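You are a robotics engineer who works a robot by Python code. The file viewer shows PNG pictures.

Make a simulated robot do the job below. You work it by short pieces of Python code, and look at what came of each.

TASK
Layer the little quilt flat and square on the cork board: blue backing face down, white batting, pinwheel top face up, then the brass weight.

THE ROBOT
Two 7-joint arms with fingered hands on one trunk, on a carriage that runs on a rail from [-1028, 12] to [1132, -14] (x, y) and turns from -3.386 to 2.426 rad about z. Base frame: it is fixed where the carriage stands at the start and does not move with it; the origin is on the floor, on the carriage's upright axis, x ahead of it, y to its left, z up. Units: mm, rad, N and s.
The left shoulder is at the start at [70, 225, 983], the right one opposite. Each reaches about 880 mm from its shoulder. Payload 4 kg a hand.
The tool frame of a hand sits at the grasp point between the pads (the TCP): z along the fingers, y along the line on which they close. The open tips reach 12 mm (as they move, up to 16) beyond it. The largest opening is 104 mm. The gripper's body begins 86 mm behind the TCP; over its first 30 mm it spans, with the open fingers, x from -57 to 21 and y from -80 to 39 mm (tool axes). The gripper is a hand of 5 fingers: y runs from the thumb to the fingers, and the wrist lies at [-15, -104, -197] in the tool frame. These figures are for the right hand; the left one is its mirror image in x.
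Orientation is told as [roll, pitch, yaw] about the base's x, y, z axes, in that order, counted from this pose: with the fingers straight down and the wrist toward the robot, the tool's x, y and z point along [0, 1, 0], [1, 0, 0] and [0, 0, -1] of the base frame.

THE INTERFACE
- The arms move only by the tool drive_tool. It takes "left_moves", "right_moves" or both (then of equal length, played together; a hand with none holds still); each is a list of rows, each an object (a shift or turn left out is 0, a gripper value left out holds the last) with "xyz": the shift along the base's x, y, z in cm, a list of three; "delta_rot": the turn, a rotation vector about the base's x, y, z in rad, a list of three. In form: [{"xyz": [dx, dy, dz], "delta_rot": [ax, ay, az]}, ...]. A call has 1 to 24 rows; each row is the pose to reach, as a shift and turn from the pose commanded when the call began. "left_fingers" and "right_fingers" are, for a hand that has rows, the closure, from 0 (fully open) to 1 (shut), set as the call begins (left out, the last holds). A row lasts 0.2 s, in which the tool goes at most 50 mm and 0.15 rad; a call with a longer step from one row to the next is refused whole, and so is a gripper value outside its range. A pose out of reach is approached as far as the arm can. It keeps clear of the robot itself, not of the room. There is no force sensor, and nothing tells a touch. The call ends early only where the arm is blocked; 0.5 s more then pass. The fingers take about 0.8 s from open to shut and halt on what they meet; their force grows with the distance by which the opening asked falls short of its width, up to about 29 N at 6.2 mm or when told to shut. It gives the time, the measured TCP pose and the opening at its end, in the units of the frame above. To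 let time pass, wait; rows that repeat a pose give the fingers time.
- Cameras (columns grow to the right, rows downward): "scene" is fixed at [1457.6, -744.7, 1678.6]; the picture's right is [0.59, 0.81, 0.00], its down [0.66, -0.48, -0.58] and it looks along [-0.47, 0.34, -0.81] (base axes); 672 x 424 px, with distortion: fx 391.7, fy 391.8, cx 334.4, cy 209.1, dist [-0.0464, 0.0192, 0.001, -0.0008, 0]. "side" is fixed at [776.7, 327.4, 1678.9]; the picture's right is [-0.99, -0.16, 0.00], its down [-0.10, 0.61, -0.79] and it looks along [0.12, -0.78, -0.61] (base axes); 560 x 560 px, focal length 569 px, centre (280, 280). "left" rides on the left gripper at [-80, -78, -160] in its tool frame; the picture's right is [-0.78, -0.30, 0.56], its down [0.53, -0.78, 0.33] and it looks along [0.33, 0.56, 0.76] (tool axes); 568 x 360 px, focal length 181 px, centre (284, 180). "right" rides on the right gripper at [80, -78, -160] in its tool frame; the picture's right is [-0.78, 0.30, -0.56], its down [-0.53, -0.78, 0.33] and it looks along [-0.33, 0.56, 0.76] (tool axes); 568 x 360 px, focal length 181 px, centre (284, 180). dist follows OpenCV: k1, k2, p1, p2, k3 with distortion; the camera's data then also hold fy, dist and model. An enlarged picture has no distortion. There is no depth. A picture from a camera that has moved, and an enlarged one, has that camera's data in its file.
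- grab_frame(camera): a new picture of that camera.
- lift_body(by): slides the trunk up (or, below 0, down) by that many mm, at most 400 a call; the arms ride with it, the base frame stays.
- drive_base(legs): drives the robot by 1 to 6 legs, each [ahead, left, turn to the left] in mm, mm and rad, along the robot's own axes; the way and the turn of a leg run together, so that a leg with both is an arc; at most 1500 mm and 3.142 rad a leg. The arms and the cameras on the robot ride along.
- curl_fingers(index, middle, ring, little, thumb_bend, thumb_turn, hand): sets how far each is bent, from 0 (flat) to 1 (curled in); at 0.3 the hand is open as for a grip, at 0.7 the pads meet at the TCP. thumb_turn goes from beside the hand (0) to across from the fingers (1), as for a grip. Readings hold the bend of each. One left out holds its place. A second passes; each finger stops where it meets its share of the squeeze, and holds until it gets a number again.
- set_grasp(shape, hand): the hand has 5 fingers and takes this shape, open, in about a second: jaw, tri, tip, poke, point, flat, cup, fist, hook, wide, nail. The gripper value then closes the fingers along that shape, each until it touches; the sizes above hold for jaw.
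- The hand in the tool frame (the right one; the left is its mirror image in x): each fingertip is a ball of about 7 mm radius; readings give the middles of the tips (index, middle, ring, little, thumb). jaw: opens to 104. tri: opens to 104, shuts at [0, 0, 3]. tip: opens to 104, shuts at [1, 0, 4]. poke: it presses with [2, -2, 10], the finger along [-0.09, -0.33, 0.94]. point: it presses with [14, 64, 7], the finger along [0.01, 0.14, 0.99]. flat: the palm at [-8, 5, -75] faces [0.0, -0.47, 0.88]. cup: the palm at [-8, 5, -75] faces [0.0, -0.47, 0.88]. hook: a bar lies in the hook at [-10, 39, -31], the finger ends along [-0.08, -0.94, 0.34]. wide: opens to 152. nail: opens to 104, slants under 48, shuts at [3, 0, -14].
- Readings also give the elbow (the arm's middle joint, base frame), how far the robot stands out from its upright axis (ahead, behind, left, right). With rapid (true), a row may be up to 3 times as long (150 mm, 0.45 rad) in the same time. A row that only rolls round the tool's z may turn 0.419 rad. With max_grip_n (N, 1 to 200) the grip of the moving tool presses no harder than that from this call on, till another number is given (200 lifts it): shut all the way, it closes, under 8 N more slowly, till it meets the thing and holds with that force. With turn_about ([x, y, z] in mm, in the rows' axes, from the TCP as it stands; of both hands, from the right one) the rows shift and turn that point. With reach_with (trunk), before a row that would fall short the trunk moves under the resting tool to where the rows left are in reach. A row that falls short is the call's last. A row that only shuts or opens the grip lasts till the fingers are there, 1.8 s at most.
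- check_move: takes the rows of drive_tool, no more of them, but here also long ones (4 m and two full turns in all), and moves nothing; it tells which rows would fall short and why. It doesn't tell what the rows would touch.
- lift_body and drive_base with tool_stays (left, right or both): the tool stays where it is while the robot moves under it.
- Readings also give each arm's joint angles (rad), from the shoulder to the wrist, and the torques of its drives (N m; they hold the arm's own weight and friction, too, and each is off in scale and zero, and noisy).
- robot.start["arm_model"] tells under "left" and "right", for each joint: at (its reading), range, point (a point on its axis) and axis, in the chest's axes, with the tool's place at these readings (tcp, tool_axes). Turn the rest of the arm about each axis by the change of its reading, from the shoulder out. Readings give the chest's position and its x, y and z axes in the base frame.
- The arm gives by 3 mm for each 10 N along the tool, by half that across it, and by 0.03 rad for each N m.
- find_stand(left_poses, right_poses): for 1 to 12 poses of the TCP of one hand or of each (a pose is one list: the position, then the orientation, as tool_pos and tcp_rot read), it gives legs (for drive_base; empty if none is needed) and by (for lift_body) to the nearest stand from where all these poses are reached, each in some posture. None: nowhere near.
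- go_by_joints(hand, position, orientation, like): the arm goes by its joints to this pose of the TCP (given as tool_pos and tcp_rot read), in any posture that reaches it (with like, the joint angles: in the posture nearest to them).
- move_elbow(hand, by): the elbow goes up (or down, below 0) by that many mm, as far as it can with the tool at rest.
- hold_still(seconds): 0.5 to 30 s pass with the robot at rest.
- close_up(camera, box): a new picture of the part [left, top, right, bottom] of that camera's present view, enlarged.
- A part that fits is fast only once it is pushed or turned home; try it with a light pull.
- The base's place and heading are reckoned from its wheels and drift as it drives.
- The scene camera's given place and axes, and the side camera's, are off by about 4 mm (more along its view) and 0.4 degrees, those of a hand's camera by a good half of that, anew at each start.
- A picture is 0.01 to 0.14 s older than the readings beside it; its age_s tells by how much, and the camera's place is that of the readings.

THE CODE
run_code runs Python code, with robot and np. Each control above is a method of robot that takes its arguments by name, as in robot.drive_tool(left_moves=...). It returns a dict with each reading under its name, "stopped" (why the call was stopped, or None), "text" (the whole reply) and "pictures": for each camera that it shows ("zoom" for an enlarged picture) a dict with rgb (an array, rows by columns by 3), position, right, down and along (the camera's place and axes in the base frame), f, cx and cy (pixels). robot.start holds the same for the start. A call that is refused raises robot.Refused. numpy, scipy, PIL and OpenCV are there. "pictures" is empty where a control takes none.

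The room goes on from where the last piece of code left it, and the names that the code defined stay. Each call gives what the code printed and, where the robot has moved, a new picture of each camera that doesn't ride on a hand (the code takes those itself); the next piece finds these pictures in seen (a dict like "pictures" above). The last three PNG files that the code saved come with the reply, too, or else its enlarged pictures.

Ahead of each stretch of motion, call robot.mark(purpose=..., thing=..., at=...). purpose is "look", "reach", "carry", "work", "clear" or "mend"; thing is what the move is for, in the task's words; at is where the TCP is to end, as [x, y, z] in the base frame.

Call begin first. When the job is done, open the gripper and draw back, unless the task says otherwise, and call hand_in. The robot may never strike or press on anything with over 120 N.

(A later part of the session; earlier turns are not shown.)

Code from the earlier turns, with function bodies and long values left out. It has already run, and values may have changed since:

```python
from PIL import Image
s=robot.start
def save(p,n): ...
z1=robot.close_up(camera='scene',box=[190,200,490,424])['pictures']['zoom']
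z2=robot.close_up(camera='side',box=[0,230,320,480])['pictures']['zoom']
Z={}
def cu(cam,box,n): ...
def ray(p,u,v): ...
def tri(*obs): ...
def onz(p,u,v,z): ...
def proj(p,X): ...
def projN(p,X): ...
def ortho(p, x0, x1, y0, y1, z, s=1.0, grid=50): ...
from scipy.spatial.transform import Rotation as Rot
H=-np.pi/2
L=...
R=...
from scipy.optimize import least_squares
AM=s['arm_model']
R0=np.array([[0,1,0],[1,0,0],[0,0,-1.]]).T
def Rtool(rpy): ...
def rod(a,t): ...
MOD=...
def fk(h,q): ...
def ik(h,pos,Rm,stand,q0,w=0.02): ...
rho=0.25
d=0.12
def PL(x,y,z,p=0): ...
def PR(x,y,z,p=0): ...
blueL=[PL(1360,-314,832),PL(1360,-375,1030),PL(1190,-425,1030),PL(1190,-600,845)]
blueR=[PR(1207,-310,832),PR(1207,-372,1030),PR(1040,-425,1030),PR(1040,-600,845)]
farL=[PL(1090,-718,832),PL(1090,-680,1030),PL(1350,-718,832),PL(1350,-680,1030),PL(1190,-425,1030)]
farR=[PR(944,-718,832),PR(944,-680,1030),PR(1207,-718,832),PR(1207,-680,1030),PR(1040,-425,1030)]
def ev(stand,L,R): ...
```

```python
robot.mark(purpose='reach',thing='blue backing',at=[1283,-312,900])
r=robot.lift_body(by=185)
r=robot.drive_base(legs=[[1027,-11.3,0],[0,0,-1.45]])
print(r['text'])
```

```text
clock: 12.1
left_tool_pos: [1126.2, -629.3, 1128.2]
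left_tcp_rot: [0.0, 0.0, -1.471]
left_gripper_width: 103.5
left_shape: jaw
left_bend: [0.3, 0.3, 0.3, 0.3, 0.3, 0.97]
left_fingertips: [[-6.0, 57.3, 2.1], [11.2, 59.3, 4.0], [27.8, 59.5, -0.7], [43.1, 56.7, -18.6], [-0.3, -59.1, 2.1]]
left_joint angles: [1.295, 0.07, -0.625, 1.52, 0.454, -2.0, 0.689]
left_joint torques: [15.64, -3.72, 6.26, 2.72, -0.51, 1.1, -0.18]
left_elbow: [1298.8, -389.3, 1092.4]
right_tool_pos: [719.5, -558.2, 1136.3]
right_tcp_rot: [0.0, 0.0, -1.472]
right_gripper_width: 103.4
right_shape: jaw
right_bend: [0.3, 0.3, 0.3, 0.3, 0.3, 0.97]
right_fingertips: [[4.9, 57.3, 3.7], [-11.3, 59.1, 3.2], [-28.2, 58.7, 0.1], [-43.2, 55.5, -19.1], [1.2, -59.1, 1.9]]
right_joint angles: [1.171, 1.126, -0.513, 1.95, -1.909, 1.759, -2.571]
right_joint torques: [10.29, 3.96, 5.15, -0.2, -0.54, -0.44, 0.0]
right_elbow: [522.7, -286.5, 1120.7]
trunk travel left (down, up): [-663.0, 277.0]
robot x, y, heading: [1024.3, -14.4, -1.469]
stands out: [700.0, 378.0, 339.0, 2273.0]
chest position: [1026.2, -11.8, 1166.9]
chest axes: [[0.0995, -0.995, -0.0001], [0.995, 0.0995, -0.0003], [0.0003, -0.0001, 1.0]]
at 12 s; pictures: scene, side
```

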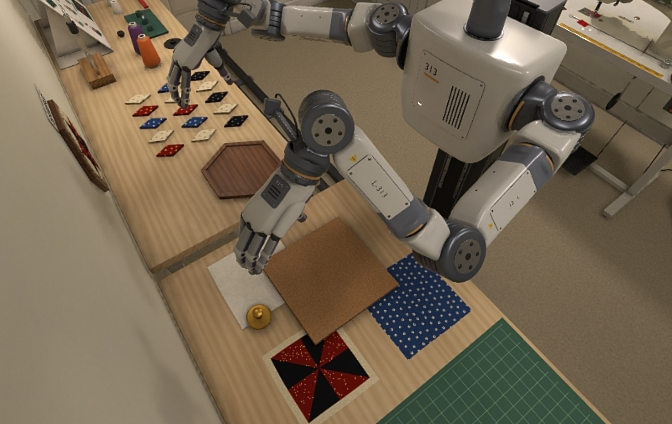

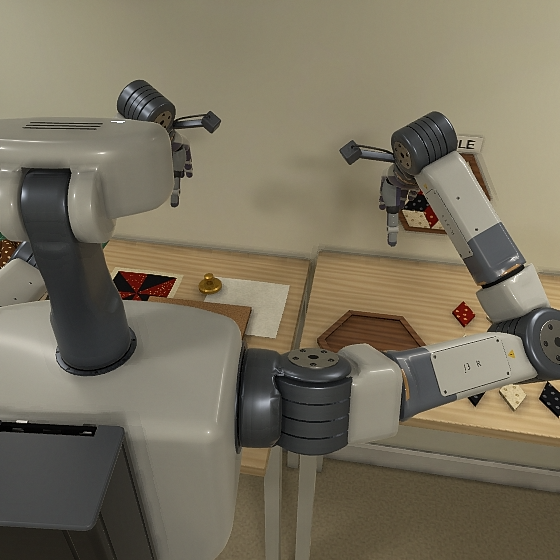

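```python
def gf(cam,n):
    r=robot.grab_frame(camera=cam);z=r['pictures'][cam];Z[n]=z;save(z,n+'.png');return z
l=gf('left','l1');rr=gf('right','r1')
print(l['position'],rr['position'])
```

```text
[1039.1 -560.6 1289.7] [ 793.3 -472.1 1295.3]
at 12 s; pictures: l1.png, r1.png
```

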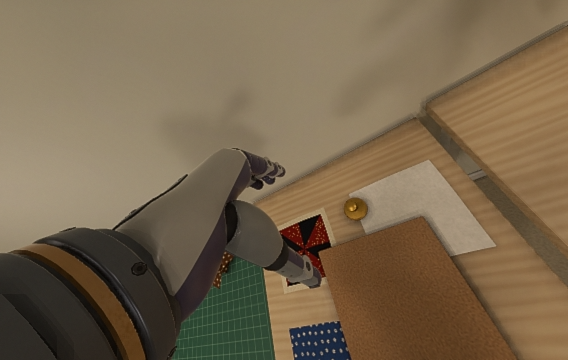

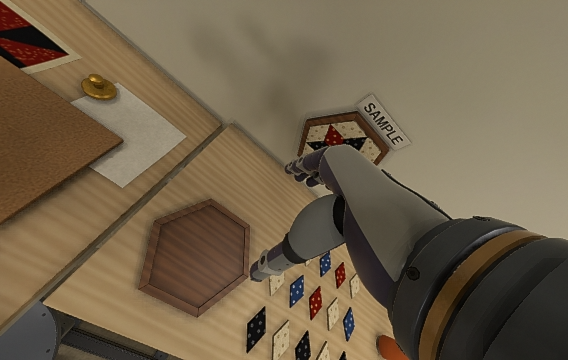

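```python
cu('left',[270,150,510,360],'l2');cu('right',[0,0,200,200],'r2')
```

```text
at 12 s; pictures: l2.png, r2.png
```

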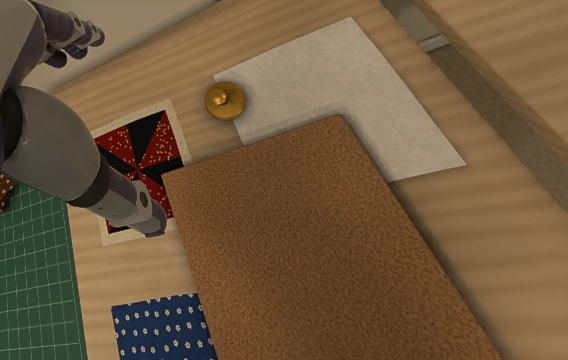

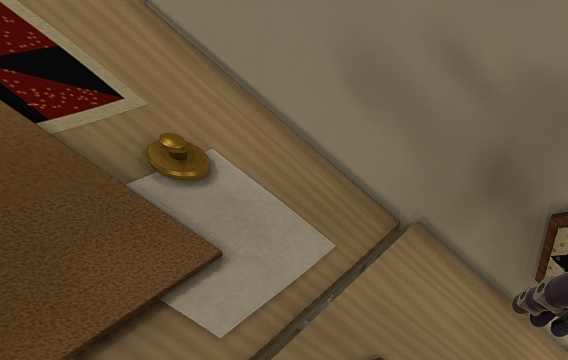

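```python
l2,r2=Z['l2'],Z['r2']
print('white NR',tri((l2,466,165),(r2,221,338)),'fixed 927,-551')
print('white FR',tri((l2,351,17),(r2,336,246)),'fixed 924,-735')
print('white FL',tri((l2,213,75),(r2,213,149)))
print('top FR',tri((l2,171,99),(r2,147,104)),'fixed 1187,-734.5')
print('board FR',tri((l2,340,114),(r2,222,253)),'fixed 996.5,-630')
print('knob',tri((l2,220,99),(r2,172,140)),'fixed 1110,-696,861')
for z in (820,824): print('blue FL',onz(l2,112,306,z),'board FL',onz(l2,162,173,z+11),'top NL',onz(l2,103,246,z))
```

```text
white NR (array([ 924. , -551.4,  833.8]), [2.3, 2.3]) fixed 927,-551
white FR (array([ 919.7, -732.8,  833.8]), [2.2, 2.2]) fixed 924,-735
white FL (array([1102.1, -737.8,  833.5]), [1.9, 1.9])
top FR (array([1174.1, -729. ,  838. ]), [2.4, 2.4]) fixed 1187,-734.5
board FR (array([ 990.7, -628.5,  842.6]), [1.9, 1.9]) fixed 996.5,-630
knob (array([1100.6, -689.7,  874.5]), [3.6, 3.6]) fixed 1110,-696,861
blue FL [1368.3 -486.1  820. ] board FL [1228.6 -630.8  831. ] top NL [1364.3 -560.4  820. ]
blue FL [1365.5 -486.7  824. ] board FL [1227.  -630.2  835. ] top NL [1361.5 -560.4  824. ]
at 12 s; pictures: none, as the robot has not moved
```

```python
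from scipy.spatial.transform import Slerp
from scipy.interpolate import CubicSpline, PchipInterpolator
last=r
CMD={h:[np.array(r[h+'_tool_pos'],float),Rtool(r[h+'_tcp_rot'])] for h in ('left','right')}
def rpy(R): return Rot.from_matrix(R@R0.T).as_euler('xyz')
def mkrows(plan,step=40,astep=0.12,n=None,ease=True):
    # plan: hand -> list of [x,y,z,roll,pitch,yaw] waypoints (equal count); smooth path through them
    W={}
    for h,w in plan.items():
        p0,Rm=CMD[h]
        W[h]=np.array([np.zeros(6)]+[np.r_[np.array(a[:3],float)-p0,Rot.from_matrix(Rtool(a[3:])@Rm.T).as_rotvec()] for a in w])
    seg=np.max([np.maximum(np.linalg.norm(np.diff(w[:,:3],axis=0),axis=1)/step,np.linalg.norm(np.diff(w[:,3:],axis=0),axis=1)/astep) for w in W.values()],axis=0)+1e-6
    S=np.r_[0,np.cumsum(seg)]
    if n is None: n=int(min(24,max(1,np.ceil(S[-1]*(1.2 if ease else 1)+(0.5 if ease else 0)))))
    t=np.arange(1,n+1)/n
    if ease and n>3:
        v=np.ones(n);v[0]=0.5;v[-1]=0.35;v[-2]=0.75;t=np.cumsum(v)/v.sum()
    out={}
    for h,w in W.items():
        P=PchipInterpolator(S,w)(t*S[-1])
        out[h]=[{'xyz':[float(x) for x in a[:3]/10],'delta_rot':[float(x) for x in a[3:]]} for a in P]
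    return out
def chk(plan,**k):
    rows=mkrows(plan,**k);c=robot.check_move(**{h+'_moves':v for h,v in rows.items()});print(len(list(rows.values())[0]),'rows:',c['text']);return c
def show(r,tips=False):
    if r.get('stopped'): print('STOPPED',r['stopped'])
    for h in ('left','right'):
        p=np.array(r[h+'_tool_pos']);print(h,p,np.array(r[h+'_tcp_rot']).round(3).tolist(),'dev',(p-CMD[h][0]).round(1),'w',r[h+'_gripper_width'],'q',np.array(r[h+'_joint angles']))
        if tips:
            T=np.array(r[h+'_fingertips']);Wd=T@Rtool(r[h+'_tcp_rot']).T+p
            print('   tool',T.tolist(),'bend',r[h+'_bend']);print('   index',Wd[0].round(1),'thumb',Wd[4].round(1),'others z',Wd[1:4,2].round(1),'tau',np.array(r[h+'_joint torques']))
    print('chest',r['chest position'],'t',r['clock'])
def go(plan,fingers=None,grip=None,tips=False,quiet=False,extra=None,**k):
    global last
    rows=mkrows(plan,**k);a={h+'_moves':v for h,v in rows.items()}
    if fingers:
        for h,c in fingers.items(): a[h+'_fingers']=float(c)
    if grip: a['max_grip_n']=grip
    if extra: a.update(extra)
    r=robot.drive_tool(**a);last=r
    for h,w in plan.items(): CMD[h]=[np.array(w[-1][:3],float),Rtool(w[-1][3:])]
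    if not quiet or r.get('stopped'): show(r,tips)
    if r.get('stopped'): print(r['text'])
    return r
robot.mark(purpose='reach',thing='blue backing',at=[1283,-315,900])
robot.set_grasp(shape='tip',hand='left');r=robot.set_grasp(shape='tip',hand='right');show(r,True)
plan={'left':[PL(1260,-480,1050),PL(1356,-318,890)],'right':[PR(1000,-450,1060),PR(1202,-314,890)]}
chk(plan)
```

```text
left [1125.7 -629.2 1128.3] [0.0, 0.0, -1.471] dev [-0.5  0.1  0.1] w 98.1 q [ 1.29  0.07 -0.62  1.52  0.45 -2.    0.69]
   tool [[-0.5, 58.5, 1.7], [9.0, -3.5, -46.8], [24.9, -6.6, -55.3], [36.2, -7.8, -62.2], [-0.6, -60.3, 2.1]] bend [0.31, 0.93, 0.95, 0.96, 0.3, 0.97]
   index [1131.  -687.5 1126.6] thumb [1119.1 -569.3 1126.2] others z [1175.1 1183.6 1190.5] tau [15.99 -4.24  6.12  2.46 -0.52  1.01 -0.2 ]
right [ 719.  -558.  1136.3] [0.0, 0.0, -1.472] dev [-0.5  0.2  0. ] w 103.4 q [ 1.17  1.13 -0.52  1.95 -1.91  1.76 -2.57]
   tool [[0.0, 57.7, 3.5], [-9.1, -2.7, -41.9], [-24.8, -7.1, -50.9], [-37.6, -8.6, -57.4], [1.2, -59.1, 1.9]] bend [0.3, 0.9, 0.92, 0.93, 0.3, 0.97]
   index [ 724.7 -615.4 1132.8] thumb [ 714.4 -499.1 1134.4] others z [1178.2 1187.2 1193.7] tau [ 9.87  4.35  5.22 -0.11 -0.46 -0.49 -0.01]
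chest [1025.9, -11.7, 1166.9] t 14.1
19 rows: every row is in reach
left fingertips at the last pose, as now bent (base frame): [[1348.0, -375.0, 889.0], [1376.0, -316.0, 934.0], [1394.0, -315.0, 938.0], [1406.0, -316.0, 942.0], [1362.0, -258.0, 889.0]]
right fingertips at the last pose, as now bent (base frame): [[1210.0, -371.0, 887.0], [1182.0, -312.0, 931.0], [1164.0, -310.0, 934.0], [1152.0, -311.0, 939.0], [1196.0, -254.0, 887.0]]
at 15 s; pictures: scene, side
```

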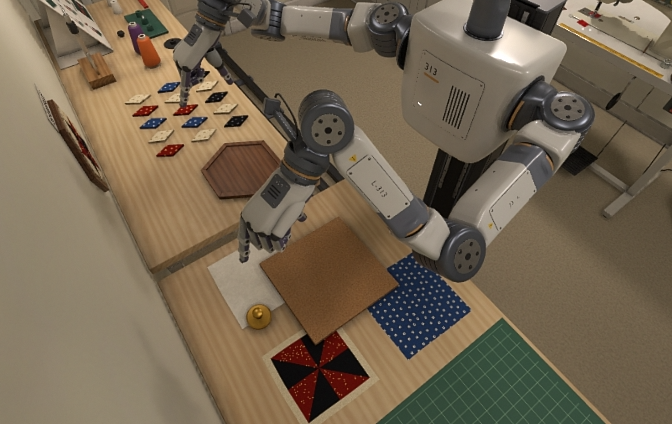

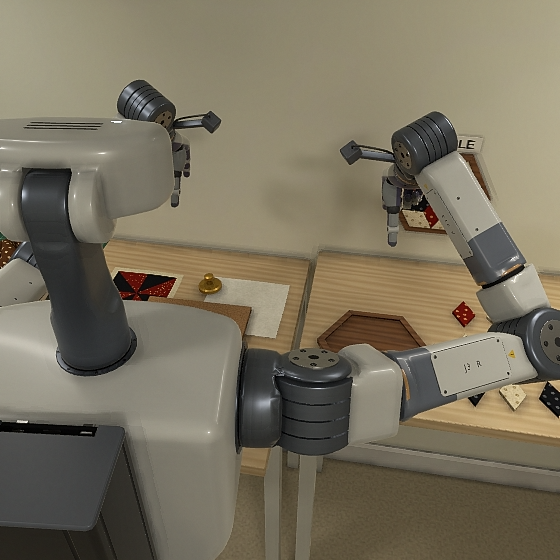

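```python
plan={'left':[PL(1260,-490,1070),PL(1350,-345,960)],'right':[PR(980,-460,1070),PR(1190,-340,960)]}
c=chk(plan)
r=go(plan,fingers={'left':0.68,'right':0.68},tips=True)
print(r['left_elbow'],r['right_elbow'])
gf('left','l3');gf('right','r3');RD={'3':r}
```

```text
18 rows: every row is in reach
left fingertips at the last pose, as now bent (base frame): [[1342.0, -402.0, 959.0], [1370.0, -343.0, 1004.0], [1388.0, -342.0, 1008.0], [1400.0, -343.0, 1012.0], [1356.0, -285.0, 959.0]]
right fingertips at the last pose, as now bent (base frame): [[1198.0, -397.0, 957.0], [1170.0, -338.0, 1002.0], [1152.0, -336.0, 1005.0], [1140.0, -337.0, 1010.0], [1184.0, -280.0, 957.0]]
left [1351.  -344.   961.3] [-0.251, -0.003, -1.693] dev [1.  1.  1.3] w 33.0 q [-0.3   0.98  0.54  2.48  1.3  -1.42  0.45]
   tool [[-1.1, 24.0, 3.8], [9.0, -3.5, -46.8], [24.9, -6.6, -55.3], [37.4, -7.3, -62.0], [-0.2, -24.8, 3.2]] bend [0.57, 0.93, 0.95, 0.96, 0.58, 1.0]
   index [1346.1 -367.6  958. ] thumb [1353.  -319.3  958.2] others z [1004.4 1008.7 1012. ] tau [ 2.04  7.47  6.47  0.99 -0.08  1.12 -0.19]
right [1190.8 -339.5  959.1] [0.252, -0.001, -1.448] dev [ 0.8  0.5 -0.9] w 31.8 q [ 1.55  0.   -1.63  2.2  -2.29  1.72 -0.93]
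   tool [[-0.5, 22.6, 4.0], [-9.2, -3.4, -46.3], [-25.2, -6.3, -55.3], [-35.9, -8.7, -60.4], [-0.4, -25.1, 2.7]] bend [0.57, 0.93, 0.95, 0.96, 0.58, 1.0]
   index [1194.1 -361.9  955.1] thumb [1188.  -314.6  956.4] others z [1001.6 1006.4 1008.6] tau [10.94 -0.2   5.72  0.17 -0.87  0.26  0.03]
chest [1025.6, -12.0, 1166.1] t 20.8
[1539.8, 7.6, 984.2] [861.0, -439.9, 1155.5]
at 21 s; pictures: scene, side, l3.png, r3.png
```

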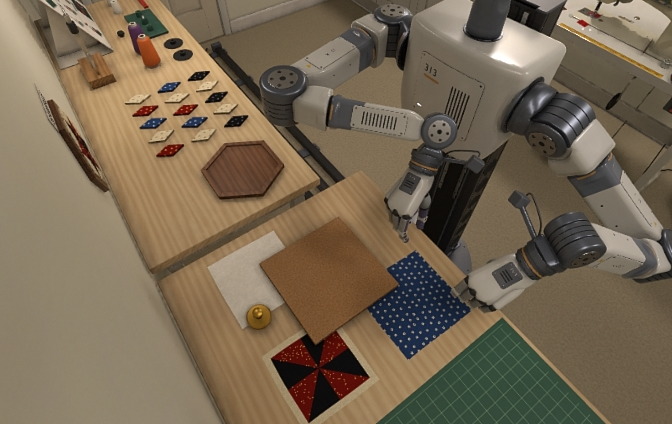

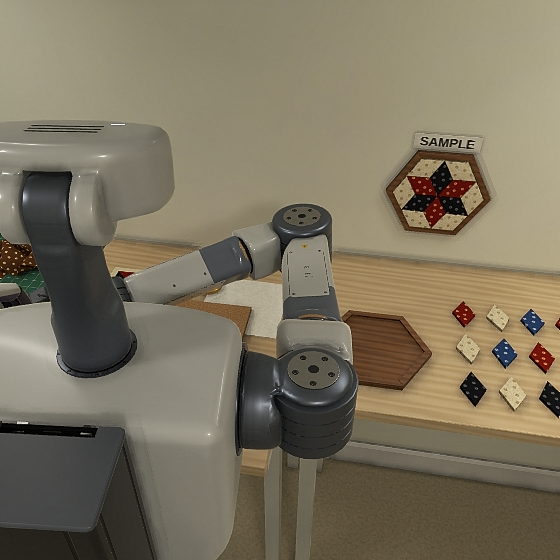

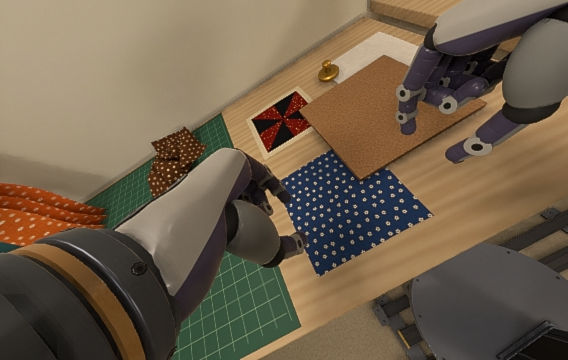

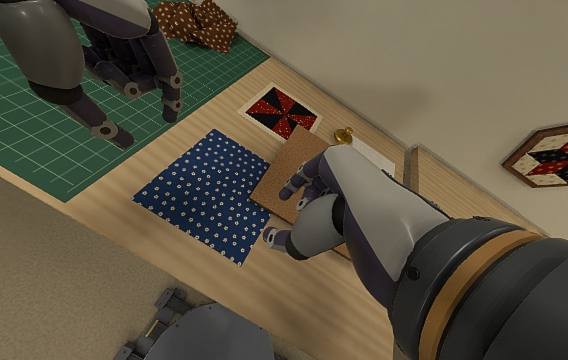

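```python
cu('left',[240,50,500,290],'l4');cu('right',[90,70,370,280],'r4');cu('scene',[380,200,510,330],'s4')
for n in ['l4','r4']:
    Image.fromarray(Z[n]['rgb']).resize((1136,720),Image.BICUBIC).save(n+'x.png')
Image.fromarray(Z['s4']['rgb']).save('s4x.png')
```

```text
at 21 s; pictures: l4x.png, r4x.png, s4x.png
```

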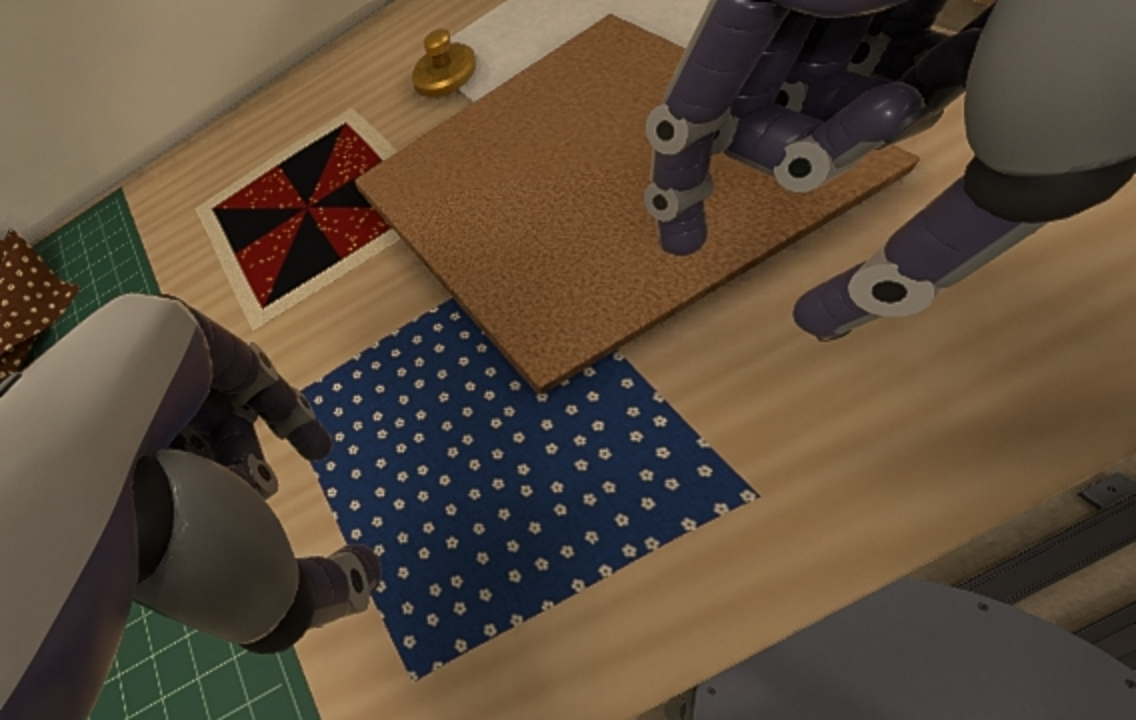

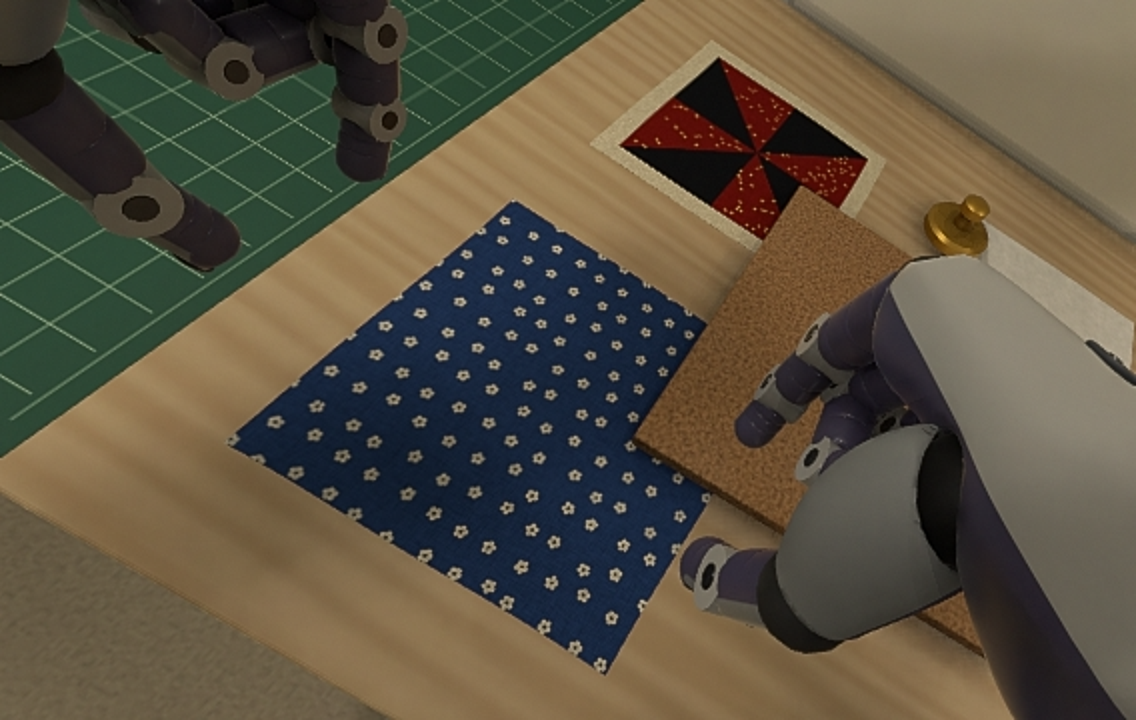

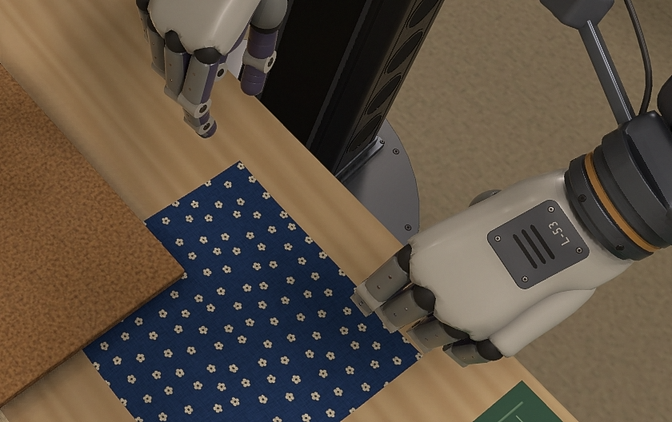

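```python
Z['z1']=z1;Z['z2']=z2
def tipsW(r,h): return np.array(r[h+'_fingertips'])@Rtool(r[h+'_tcp_rot']).T+np.array(r[h+'_tool_pos'])
# observations: (picture, camera, view id, start-frame?, point, u, v)
OB=[]
def add(n,cam,view,start,d,k=1.0):
    for pt,(u,v) in d.items(): OB.append((n,cam,view,start,pt,u/k,v/k))
add('a1','scene','sc',1,dict(bNR=(346,32),bNL=(515,222),bFL=(281,389),bFR=(125,165),knob=(118,301),wNR=(164,72),wFL=(76,348),uNR=(562,126)))
add('z1','scene','sc',1,dict(uNR=(476,93),uNL=(581,206),uFL=(464,298),wNR=(212,57),wFR=(89,125),tFR=(190,292),tNL=(409,335),tC=(297,314)))
add('a2','side','si',1,dict(bNR=(415,443),bNL=(48,398),bFL=(171,159),bFR=(487,193),knob=(354,97),tFL=(63,69),tFR=(277,94),tC=(129,150)))
add('a3','side','si',1,dict(uNR=(419,460),uNL=(33,400),uFL=(224,121),tNL=(294,34)))
add('z2','side','si',1,dict(wNR=(483,250),wFR=(507,158)))
add('f3','right','r0',1,dict(wNR=(62,283),tC=(199,66),tFL=(270,81),tFR=(268,200)))
add('f2','right','r0',1,dict(uFL=(340,117),tNL=(402,189)))
add('f1','right','r0',1,dict(uNR=(158,67),uNL=(191,23)))
add('l2','left','l1',0,dict(wNR=(466,165),wFR=(351,17),wFL=(213,75),tFR=(171,99),bFR=(340,114),bFL=(162,173),uFL=(112,306),tNL=(103,246),tC=(137,167),knob=(220,99)))
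add('r2','right','r1',0,dict(wNR=(221,338),wFR=(336,246),wFL=(213,149),tFR=(147,104),bFR=(222,253),knob=(172,140)))
add('l4','left','l3',0,dict(uNR=(761,496),uNL=(416,682),bNL=(540,389),bFL=(355,181),bFR=(611,14),bNR=(919,158),tNL=(253,330),tFL=(195,209),tFR=(353,108),tC=(309,207),knob=(438,40),Ri=(683,232),Rt=(818,314),Li=(315,443)),2)
add('r4','right','r3',0,dict(uNR=(605,675),uNL=(227,441),uFL=(513,200),bNL=(634,437),bFL=(801,185),tNL=(590,143),tFL=(712,40),tFR=(887,162),tC=(758,154),knob=(976,206),Li=(362,157),Lt=(214,243),Ri=(754,428)),2)
add('s4','scene','sc',1,dict(Ri=(204,127),Rt=(254,84)))
KN={'Li':tipsW(RD['3'],'left')[0],'Lt':tipsW(RD['3'],'left')[4],'Ri':tipsW(RD['3'],'right')[0],'Rt':tipsW(RD['3'],'right')[4]}
def corr(p,cm,vw=None,off=None):
    q=dict(p);A=np.array([p['right'],p['down'],p['along']]).T
    pos=np.array(p['position'])+A@cm[:3];A=A@Rot.from_rotvec(cm[3:]).as_matrix()
    if vw is not None: pos=pos+vw[:3];A=Rot.from_rotvec(vw[3:]).as_matrix()@A
    if off is not None:
        Rz=rod([0,0,1],off[2]);c=np.array([1100,-500,0]);pos=Rz@(pos-c)+c+[off[0],off[1],0];A=Rz@A
    q['position']=pos;q['right'],q['down'],q['along']=A.T;return q
def BA():
    pts=sorted({o[4] for o in OB});views=sorted({o[2] for o in OB if o[1] in('left','right')});cams=['scene','side','left','right']
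    X0=[KN[p] if p in KN else tri(*[(Z[o[0]],o[5],o[6]) for o in OB if o[4]==p])[0] for p in pts]
    x0=np.r_[np.ravel(X0),np.zeros(24+6*len(views)+3),823];n=3*len(pts)
    def un(x): return dict(zip(pts,x[:n].reshape(-1,3))),dict(zip(cams,x[n:n+24].reshape(4,6))),dict(zip(views,x[n+24:-4].reshape(-1,6))),x[-4:-1],x[-1]
    def f(x):
        P,C,V,off,zt=un(x);res=[];cache={}
        for nm,cam,vw,st,pt,u,v in OB:
            if nm not in cache: cache[nm]=corr(Z[nm],C[cam],V.get(vw),off if st else None)
            res+=list((proj(cache[nm],P[pt])+0-[u+0.5,v+0.5])/(2.5 if pt in KN or pt=='knob' or pt[0]=='b' else 1.0))
        for c in cams: k=1 if c in('scene','side') else 0.58; res+=list(C[c]/(k*np.array([3,3,5,.005,.005,.005])))
        for v in views: res+=list(V[v]/np.array([.5,.5,.5,.002,.002,.002]))
        res+=list(off/np.array([10,10,.02]))
        for p in pts:
            if p in KN: res+=list((P[p]-KN[p])/1.0)
            elif p[0] in 'ut': res.append((P[p][2]-zt)/0.4)
        return np.array(res)
    r=least_squares(f,x0,x_scale='jac');cov=np.linalg.inv(r.jac.T@r.jac)
    print('rms',np.sqrt(np.mean(r.fun[:2*len(OB)]**2)),'sd zt',np.sqrt(cov[-1,-1]))
    return un(r.x)
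P,C,V,off,zt=BA()
print('zt',zt,'off',off.round(4).tolist())
for p in P: print(p,P[p].round(1))
for c in C: print(c,C[c][:3],(C[c][3:]*57.3))
```

```text
rms 0.6921417112984506 sd zt 1.3364422671924379
zt 821.7052617644472 off [-2.2113, 1.4583, -0.0028]
Li [1346.7 -367.4  958.3]
Lt [1352.7 -319.1  957.8]
Ri [1193.7 -362.1  955.2]
Rt [1188.6 -314.3  956.2]
bFL [1231.2 -630.   835.1]
bFR [ 992.6 -630.   833.9]
bNL [1231.4 -391.8  831.1]
bNR [ 991.5 -392.   831.4]
knob [1107.5 -695.9  858.4]
tC [1273.6 -651.7  821.2]
tFL [1362.1 -740.8  821.4]
tFR [1183.8 -733.9  822.6]
tNL [1366.5 -562.1  821.8]
uFL [1372.8 -488.4  821.6]
uNL [1376.9 -294.6  821.8]
uNR [1183.5 -290.2  821.6]
wFL [1106.2 -740.9  823.8]
wFR [ 920.2 -736.6  822.5]
wNR [ 923.6 -551.4  821.1]
scene [-1.25  0.51 -5.33] [ 0.08 -0.09 -0.34]
side [-1.49  1.21  7.93] [ 0.    0.06 -0.11]
left [-2.62 -1.7   0.48] [ 0.01 -0.17  0.03]
right [-0.01  2.34 -1.35] [ 0.06  0.   -0.17]
at 21 s; pictures: none, as the robot has not moved
```

```python
robot.mark(purpose='reach',thing='blue backing',at=[1280,-318,831])
plan={'left':[PL(1357,-323,880),PL(1357,-321,839)],'right':[PR(1201,-319,880),PR(1201,-317,840)]}
c=chk(plan,step=30)
if 'every row is in reach' in c['text']:
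    r=go(plan,step=30,tips=True);print(r['left_elbow'],r['right_elbow']);RD['5']=r
    cu('left',[250,40,530,280],'l5');cu('right',[40,40,320,280],'r5')
    for n in ['l5','r5']: Image.fromarray(Z[n]['rgb']).resize((1136,720),Image.BICUBIC).save(n+'x.png')
```

```text
6 rows: every row is in reach
left fingertips at the last pose, as now bent (base frame): [[1352.0, -344.0, 836.0], [1377.0, -319.0, 883.0], [1395.0, -318.0, 887.0], [1408.0, -319.0, 891.0], [1359.0, -296.0, 837.0]]
right fingertips at the last pose, as now bent (base frame): [[1205.0, -339.0, 835.0], [1181.0, -315.0, 882.0], [1163.0, -314.0, 886.0], [1151.0, -314.0, 889.0], [1199.0, -291.0, 836.0]]
left [1355.5 -321.3  839.7] [-0.251, -0.001, -1.693] dev [-1.5 -0.3  0.7] w 33.0 q [-0.56  0.71  0.44  2.4   1.04 -1.21  0.13]
   tool [[-1.1, 24.0, 3.8], [9.0, -3.5, -46.8], [24.9, -6.6, -55.3], [37.4, -7.3, -62.0], [-0.2, -24.8, 3.2]] bend [0.57, 0.93, 0.95, 0.96, 0.58, 1.0]
   index [1350.6 -344.9  836.3] thumb [1357.5 -296.6  836.6] others z [882.8 887.1 890.5] tau [-1.13  4.47  6.16  4.35  0.07  1.09 -0.18]
right [1200.6 -315.2  837.8] [0.252, -0.001, -1.446] dev [-0.4  1.8 -2.2] w 31.8 q [ 1.18 -0.03 -1.82  2.1  -2.69  1.74 -0.97]
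   tool [[-0.5, 22.6, 4.0], [-9.2, -3.4, -46.3], [-25.2, -6.3, -55.3], [-35.9, -8.7, -60.4], [-0.4, -25.1, 2.7]] bend [0.57, 0.93, 0.95, 0.96, 0.58, 1.0]
   index [1203.9 -337.6  833.8] thumb [1197.8 -290.3  835.1] others z [880.3 885.1 887.3] tau [ 9.96 -2.62  5.47  3.08 -0.77  0.39  0.04]
chest [1024.1, -10.8, 1167.6] t 22.5
[1469.3, 84.3, 944.0] [864.8, -412.8, 1032.7]
at 23 s; pictures: scene, side, r5.png, l5x.png, r5x.png
```

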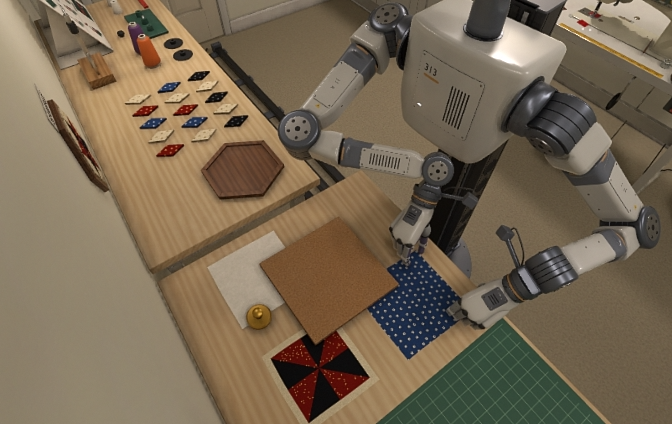

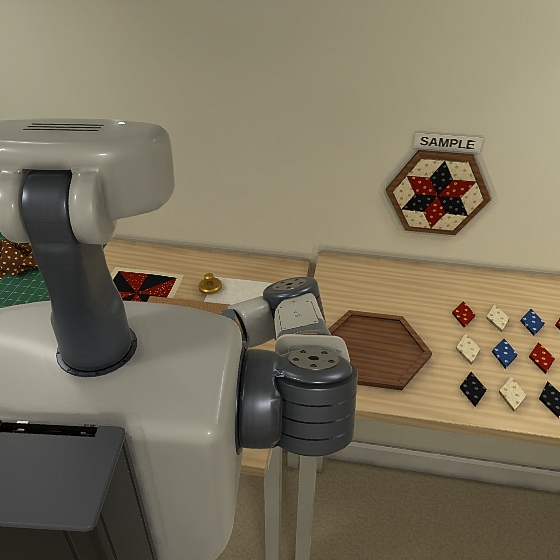

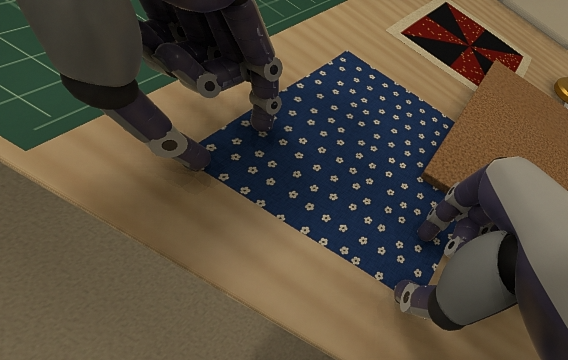

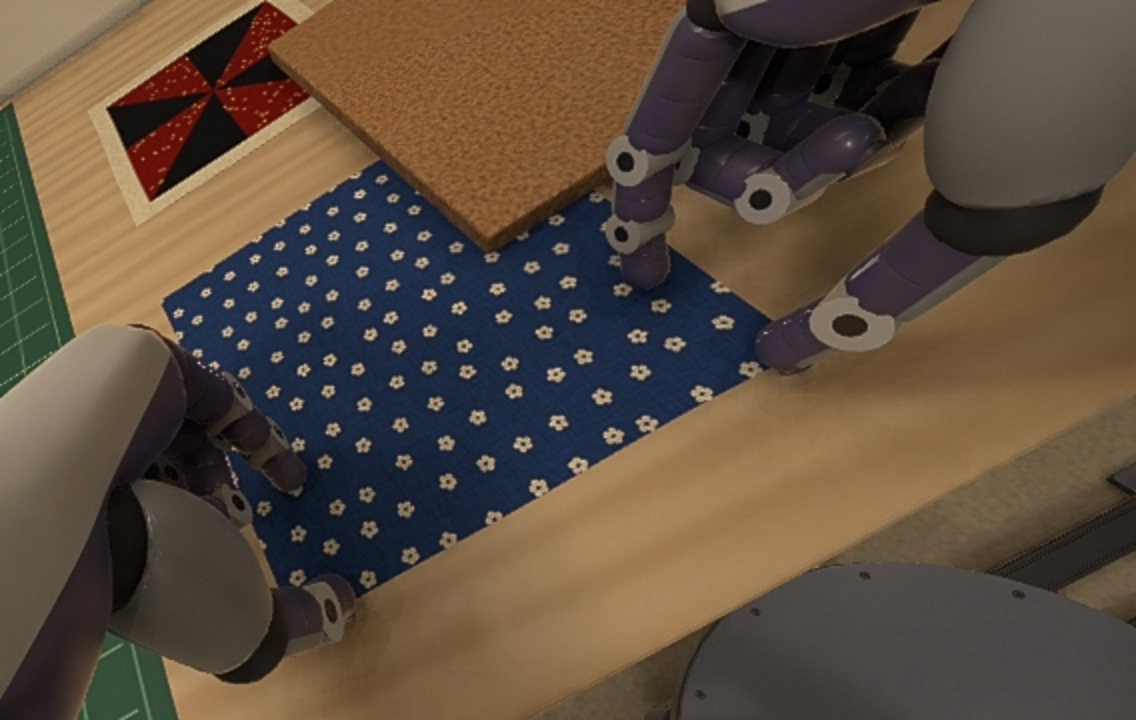

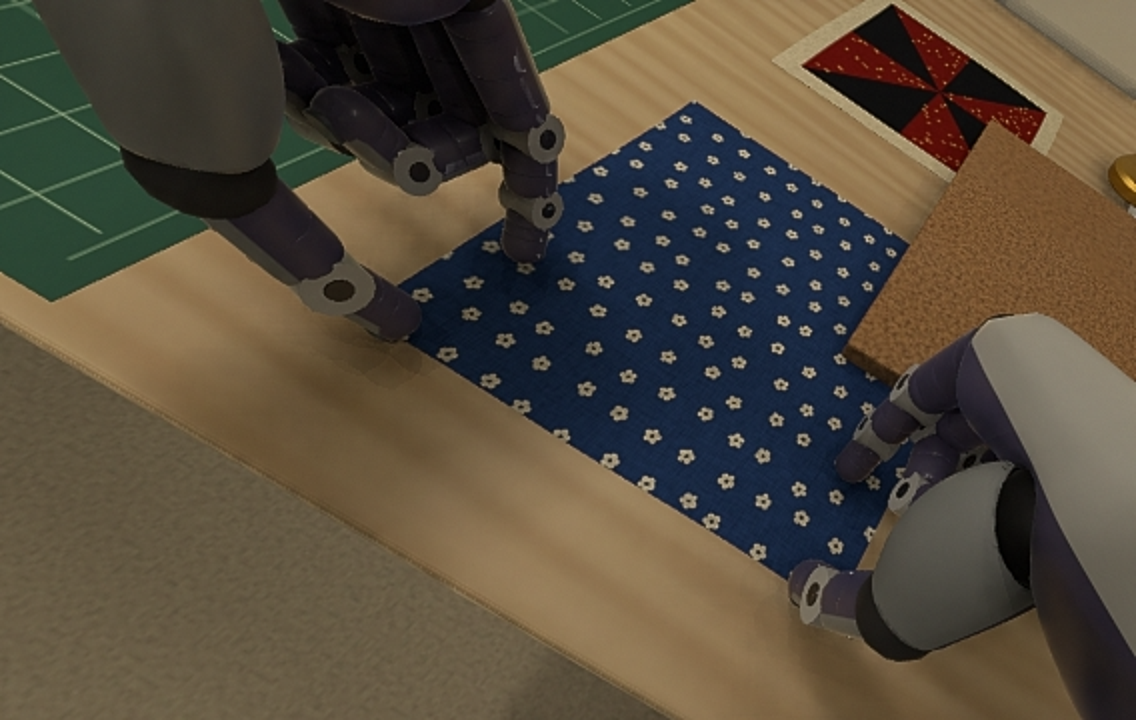

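```python
plan={'left':[PL(1357,-322,829.5,-0.01)],'right':[PR(1202,-319.5,830.5,-0.02)]}
r=go(plan,n=3,tips=True);RD['6']=r
def views(tag,big=True):
    cu('left',[250,40,530,280],'l'+tag);cu('right',[40,40,320,280],'r'+tag)
    if big:
        for n in ['l'+tag,'r'+tag]: Image.fromarray(Z[n]['rgb']).resize((1136,720),Image.BICUBIC).save(n+'.png')
views('6')
```

```text
left [1356.3 -319.9  833.5] [-0.252, -0.008, -1.693] dev [-0.7  2.1  4. ] w 33.3 q [-0.57  0.7   0.43  2.38  1.03 -1.19  0.11]
   tool [[-1.1, 24.0, 3.8], [9.0, -3.5, -46.8], [24.9, -6.6, -55.3], [37.4, -7.3, -62.0], [-0.2, -24.8, 3.2]] bend [0.57, 0.93, 0.95, 0.96, 0.58, 1.0]
   index [1351.4 -343.5  830.3] thumb [1358.3 -295.2  830.3] others z [876.5 880.8 884.2] tau [-1.51  4.52  5.27  3.49  0.04  0.8  -0.22]
right [1201.3 -316.6  833.4] [0.25, -0.015, -1.447] dev [-0.7  2.9  2.9] w 32.3 q [ 1.18 -0.03 -1.84  2.08 -2.72  1.72 -0.97]
   tool [[-0.5, 22.6, 4.0], [-9.2, -3.4, -46.3], [-25.2, -6.3, -55.3], [-35.9, -8.7, -60.4], [-0.4, -25.1, 2.7]] bend [0.57, 0.93, 0.95, 0.96, 0.58, 1.0]
   index [1204.6 -339.   829.7] thumb [1198.5 -291.7  830.3] others z [875.9 880.6 882.9] tau [ 8.65 -1.85  2.79  1.11  0.04  0.44 -0.23]
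chest [1024.1, -11.3, 1166.4] t 23.5
at 24 s; pictures: scene, side, l6.png, r6.png
```

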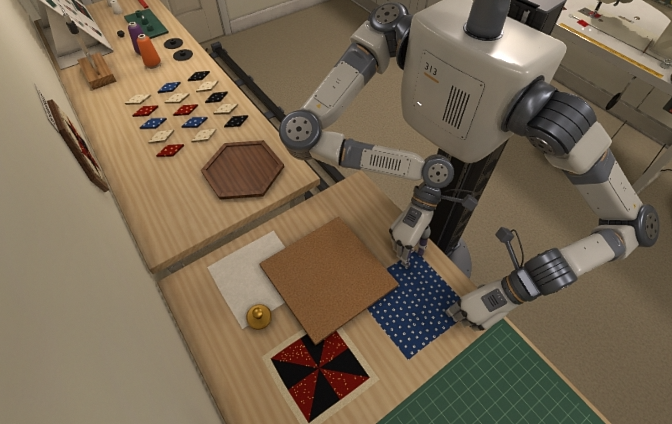

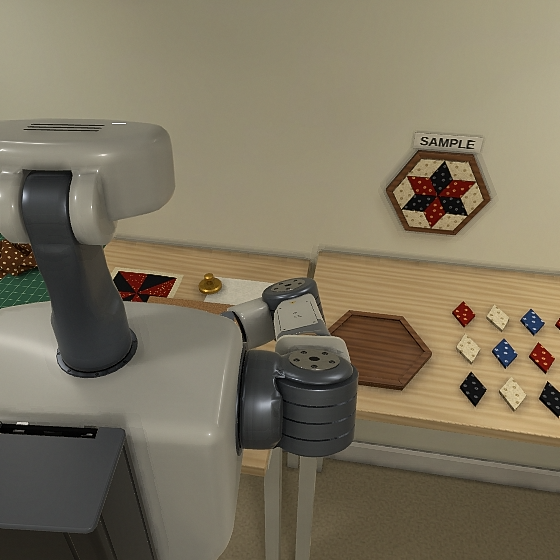

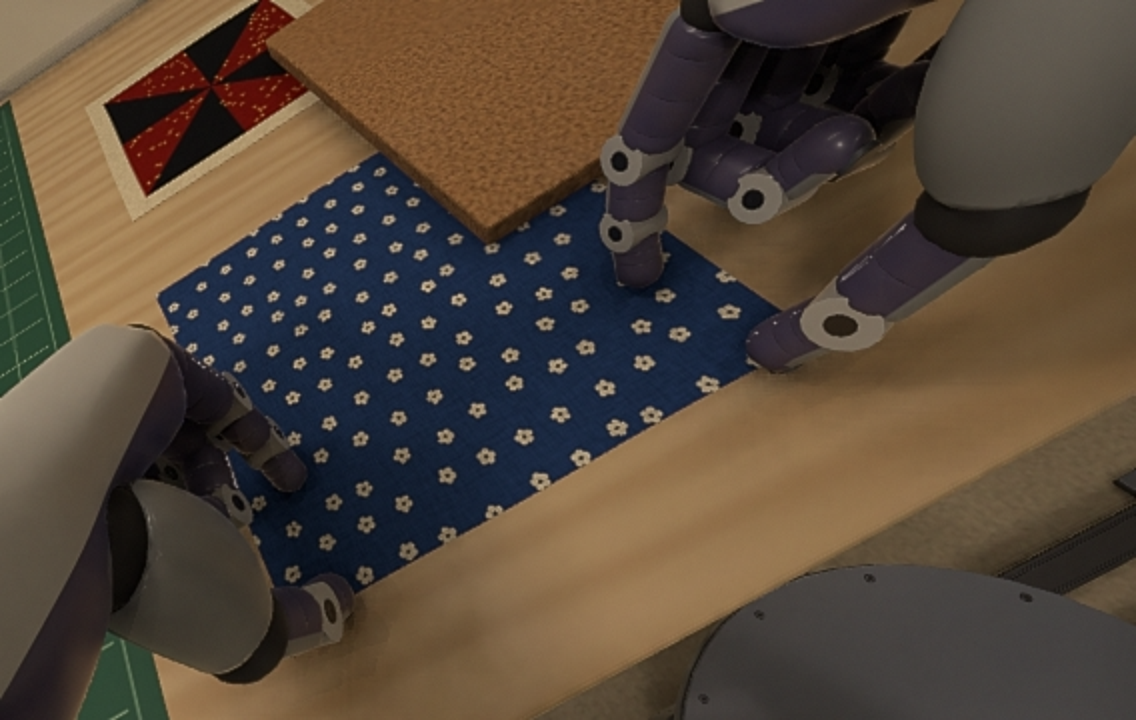

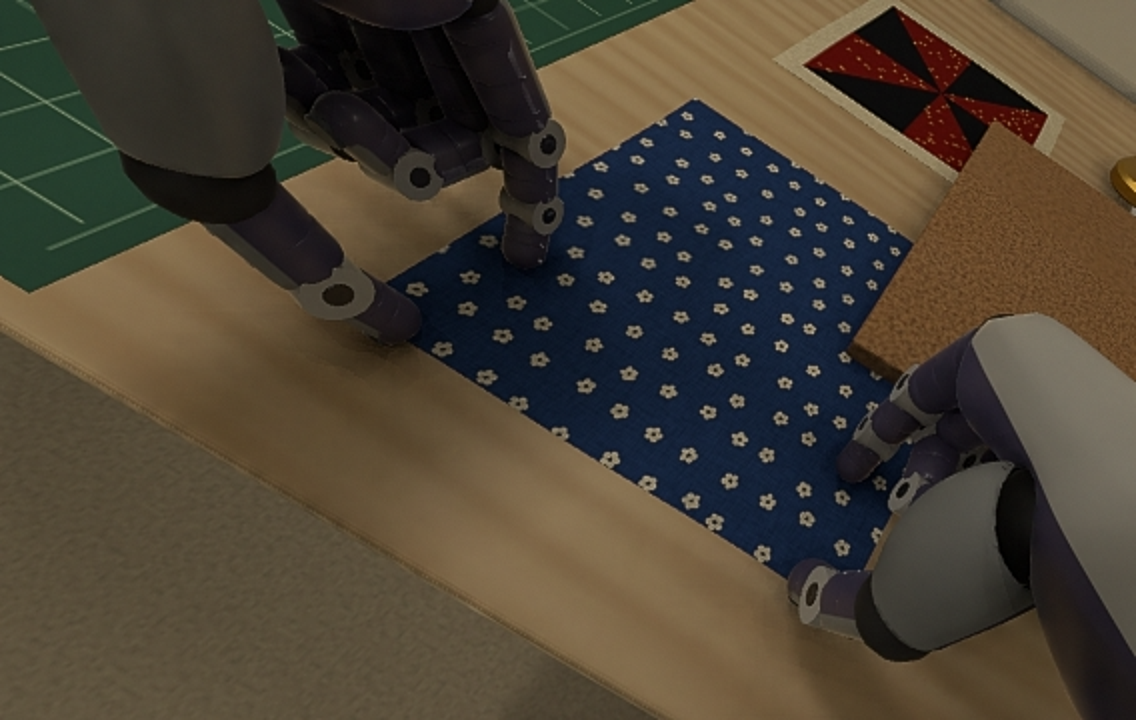

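```python
def raw(rowsd,fingers=None,grip=None,tips=True):
    # rowsd: hand -> list of absolute poses, one per row
    global last
    a={}
    for h,w in rowsd.items():
        p0,Rm=CMD[h]
        a[h+'_moves']=[{'xyz':[float(x) for x in (np.array(q[:3])-p0)/10],'delta_rot':[float(x) for x in Rot.from_matrix(Rtool(q[3:])@Rm.T).as_rotvec()]} for q in w]
    if fingers:
        for h,c in fingers.items(): a[h+'_fingers']=float(c)
    if grip: a['max_grip_n']=grip
    r=robot.drive_tool(**a);last=r
    for h,w in rowsd.items(): CMD[h]=[np.array(w[-1][:3],float),Rtool(w[-1][3:])]
    show(r,tips)
    if r.get('stopped'): print(r['text'])
    return r
robot.mark(purpose='reach',thing='blue backing',at=[1280,-332,831])
r=raw({'left':[PL(1356,-330,830.3,-0.01)]+[PL(1355.5,-334,830.3,-0.01)]*3,'right':[PR(1203,-327.5,831.3,-0.02)]+[PR(1203.5,-331.5,831.3,-0.02)]*3},fingers={'left':1,'right':1},grip=18)
views('7')
```

```text
left [1355.1 -334.1  832.1] [-0.249, -0.009, -1.691] dev [-0.4 -0.1  1.8] w 2.6 q [-0.52  0.71  0.38  2.36  1.01 -1.19  0.13]
   tool [[-1.0, 8.3, 4.5], [9.0, -3.5, -46.8], [24.9, -6.6, -55.3], [37.4, -7.3, -62.0], [-1.0, -11.7, 3.1]] bend [0.68, 0.93, 0.95, 0.96, 0.68, 1.0]
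   index [1352.  -342.1  828.1] thumb [1354.8 -322.3  829.2] others z [875.2 879.5 882.9] tau [-1.27  4.55  5.92  3.7  -0.03  1.03 -0.24]
right [1203.8 -329.5  832.6] [0.247, -0.016, -1.445] dev [0.3 2.  1.3] w 2.5 q [ 1.23 -0.03 -1.85  2.06 -2.68  1.67 -0.95]
   tool [[2.4, 4.9, 4.8], [-9.2, -3.4, -46.3], [-25.2, -6.3, -55.3], [-35.9, -8.7, -60.4], [0.9, -12.5, 2.8]] bend [0.69, 0.93, 0.95, 0.96, 0.67, 1.0]
   index [1207.9 -334.   828.6] thumb [1203.8 -316.9  829.9] others z [875.2 880.  882.2] tau [ 9.46 -1.46  3.84  0.81 -0.63  0.5  -0.06]
chest [1024.6, -11.6, 1166.2] t 24.8
at 26 s; pictures: scene, side, l7.png, r7.png
```

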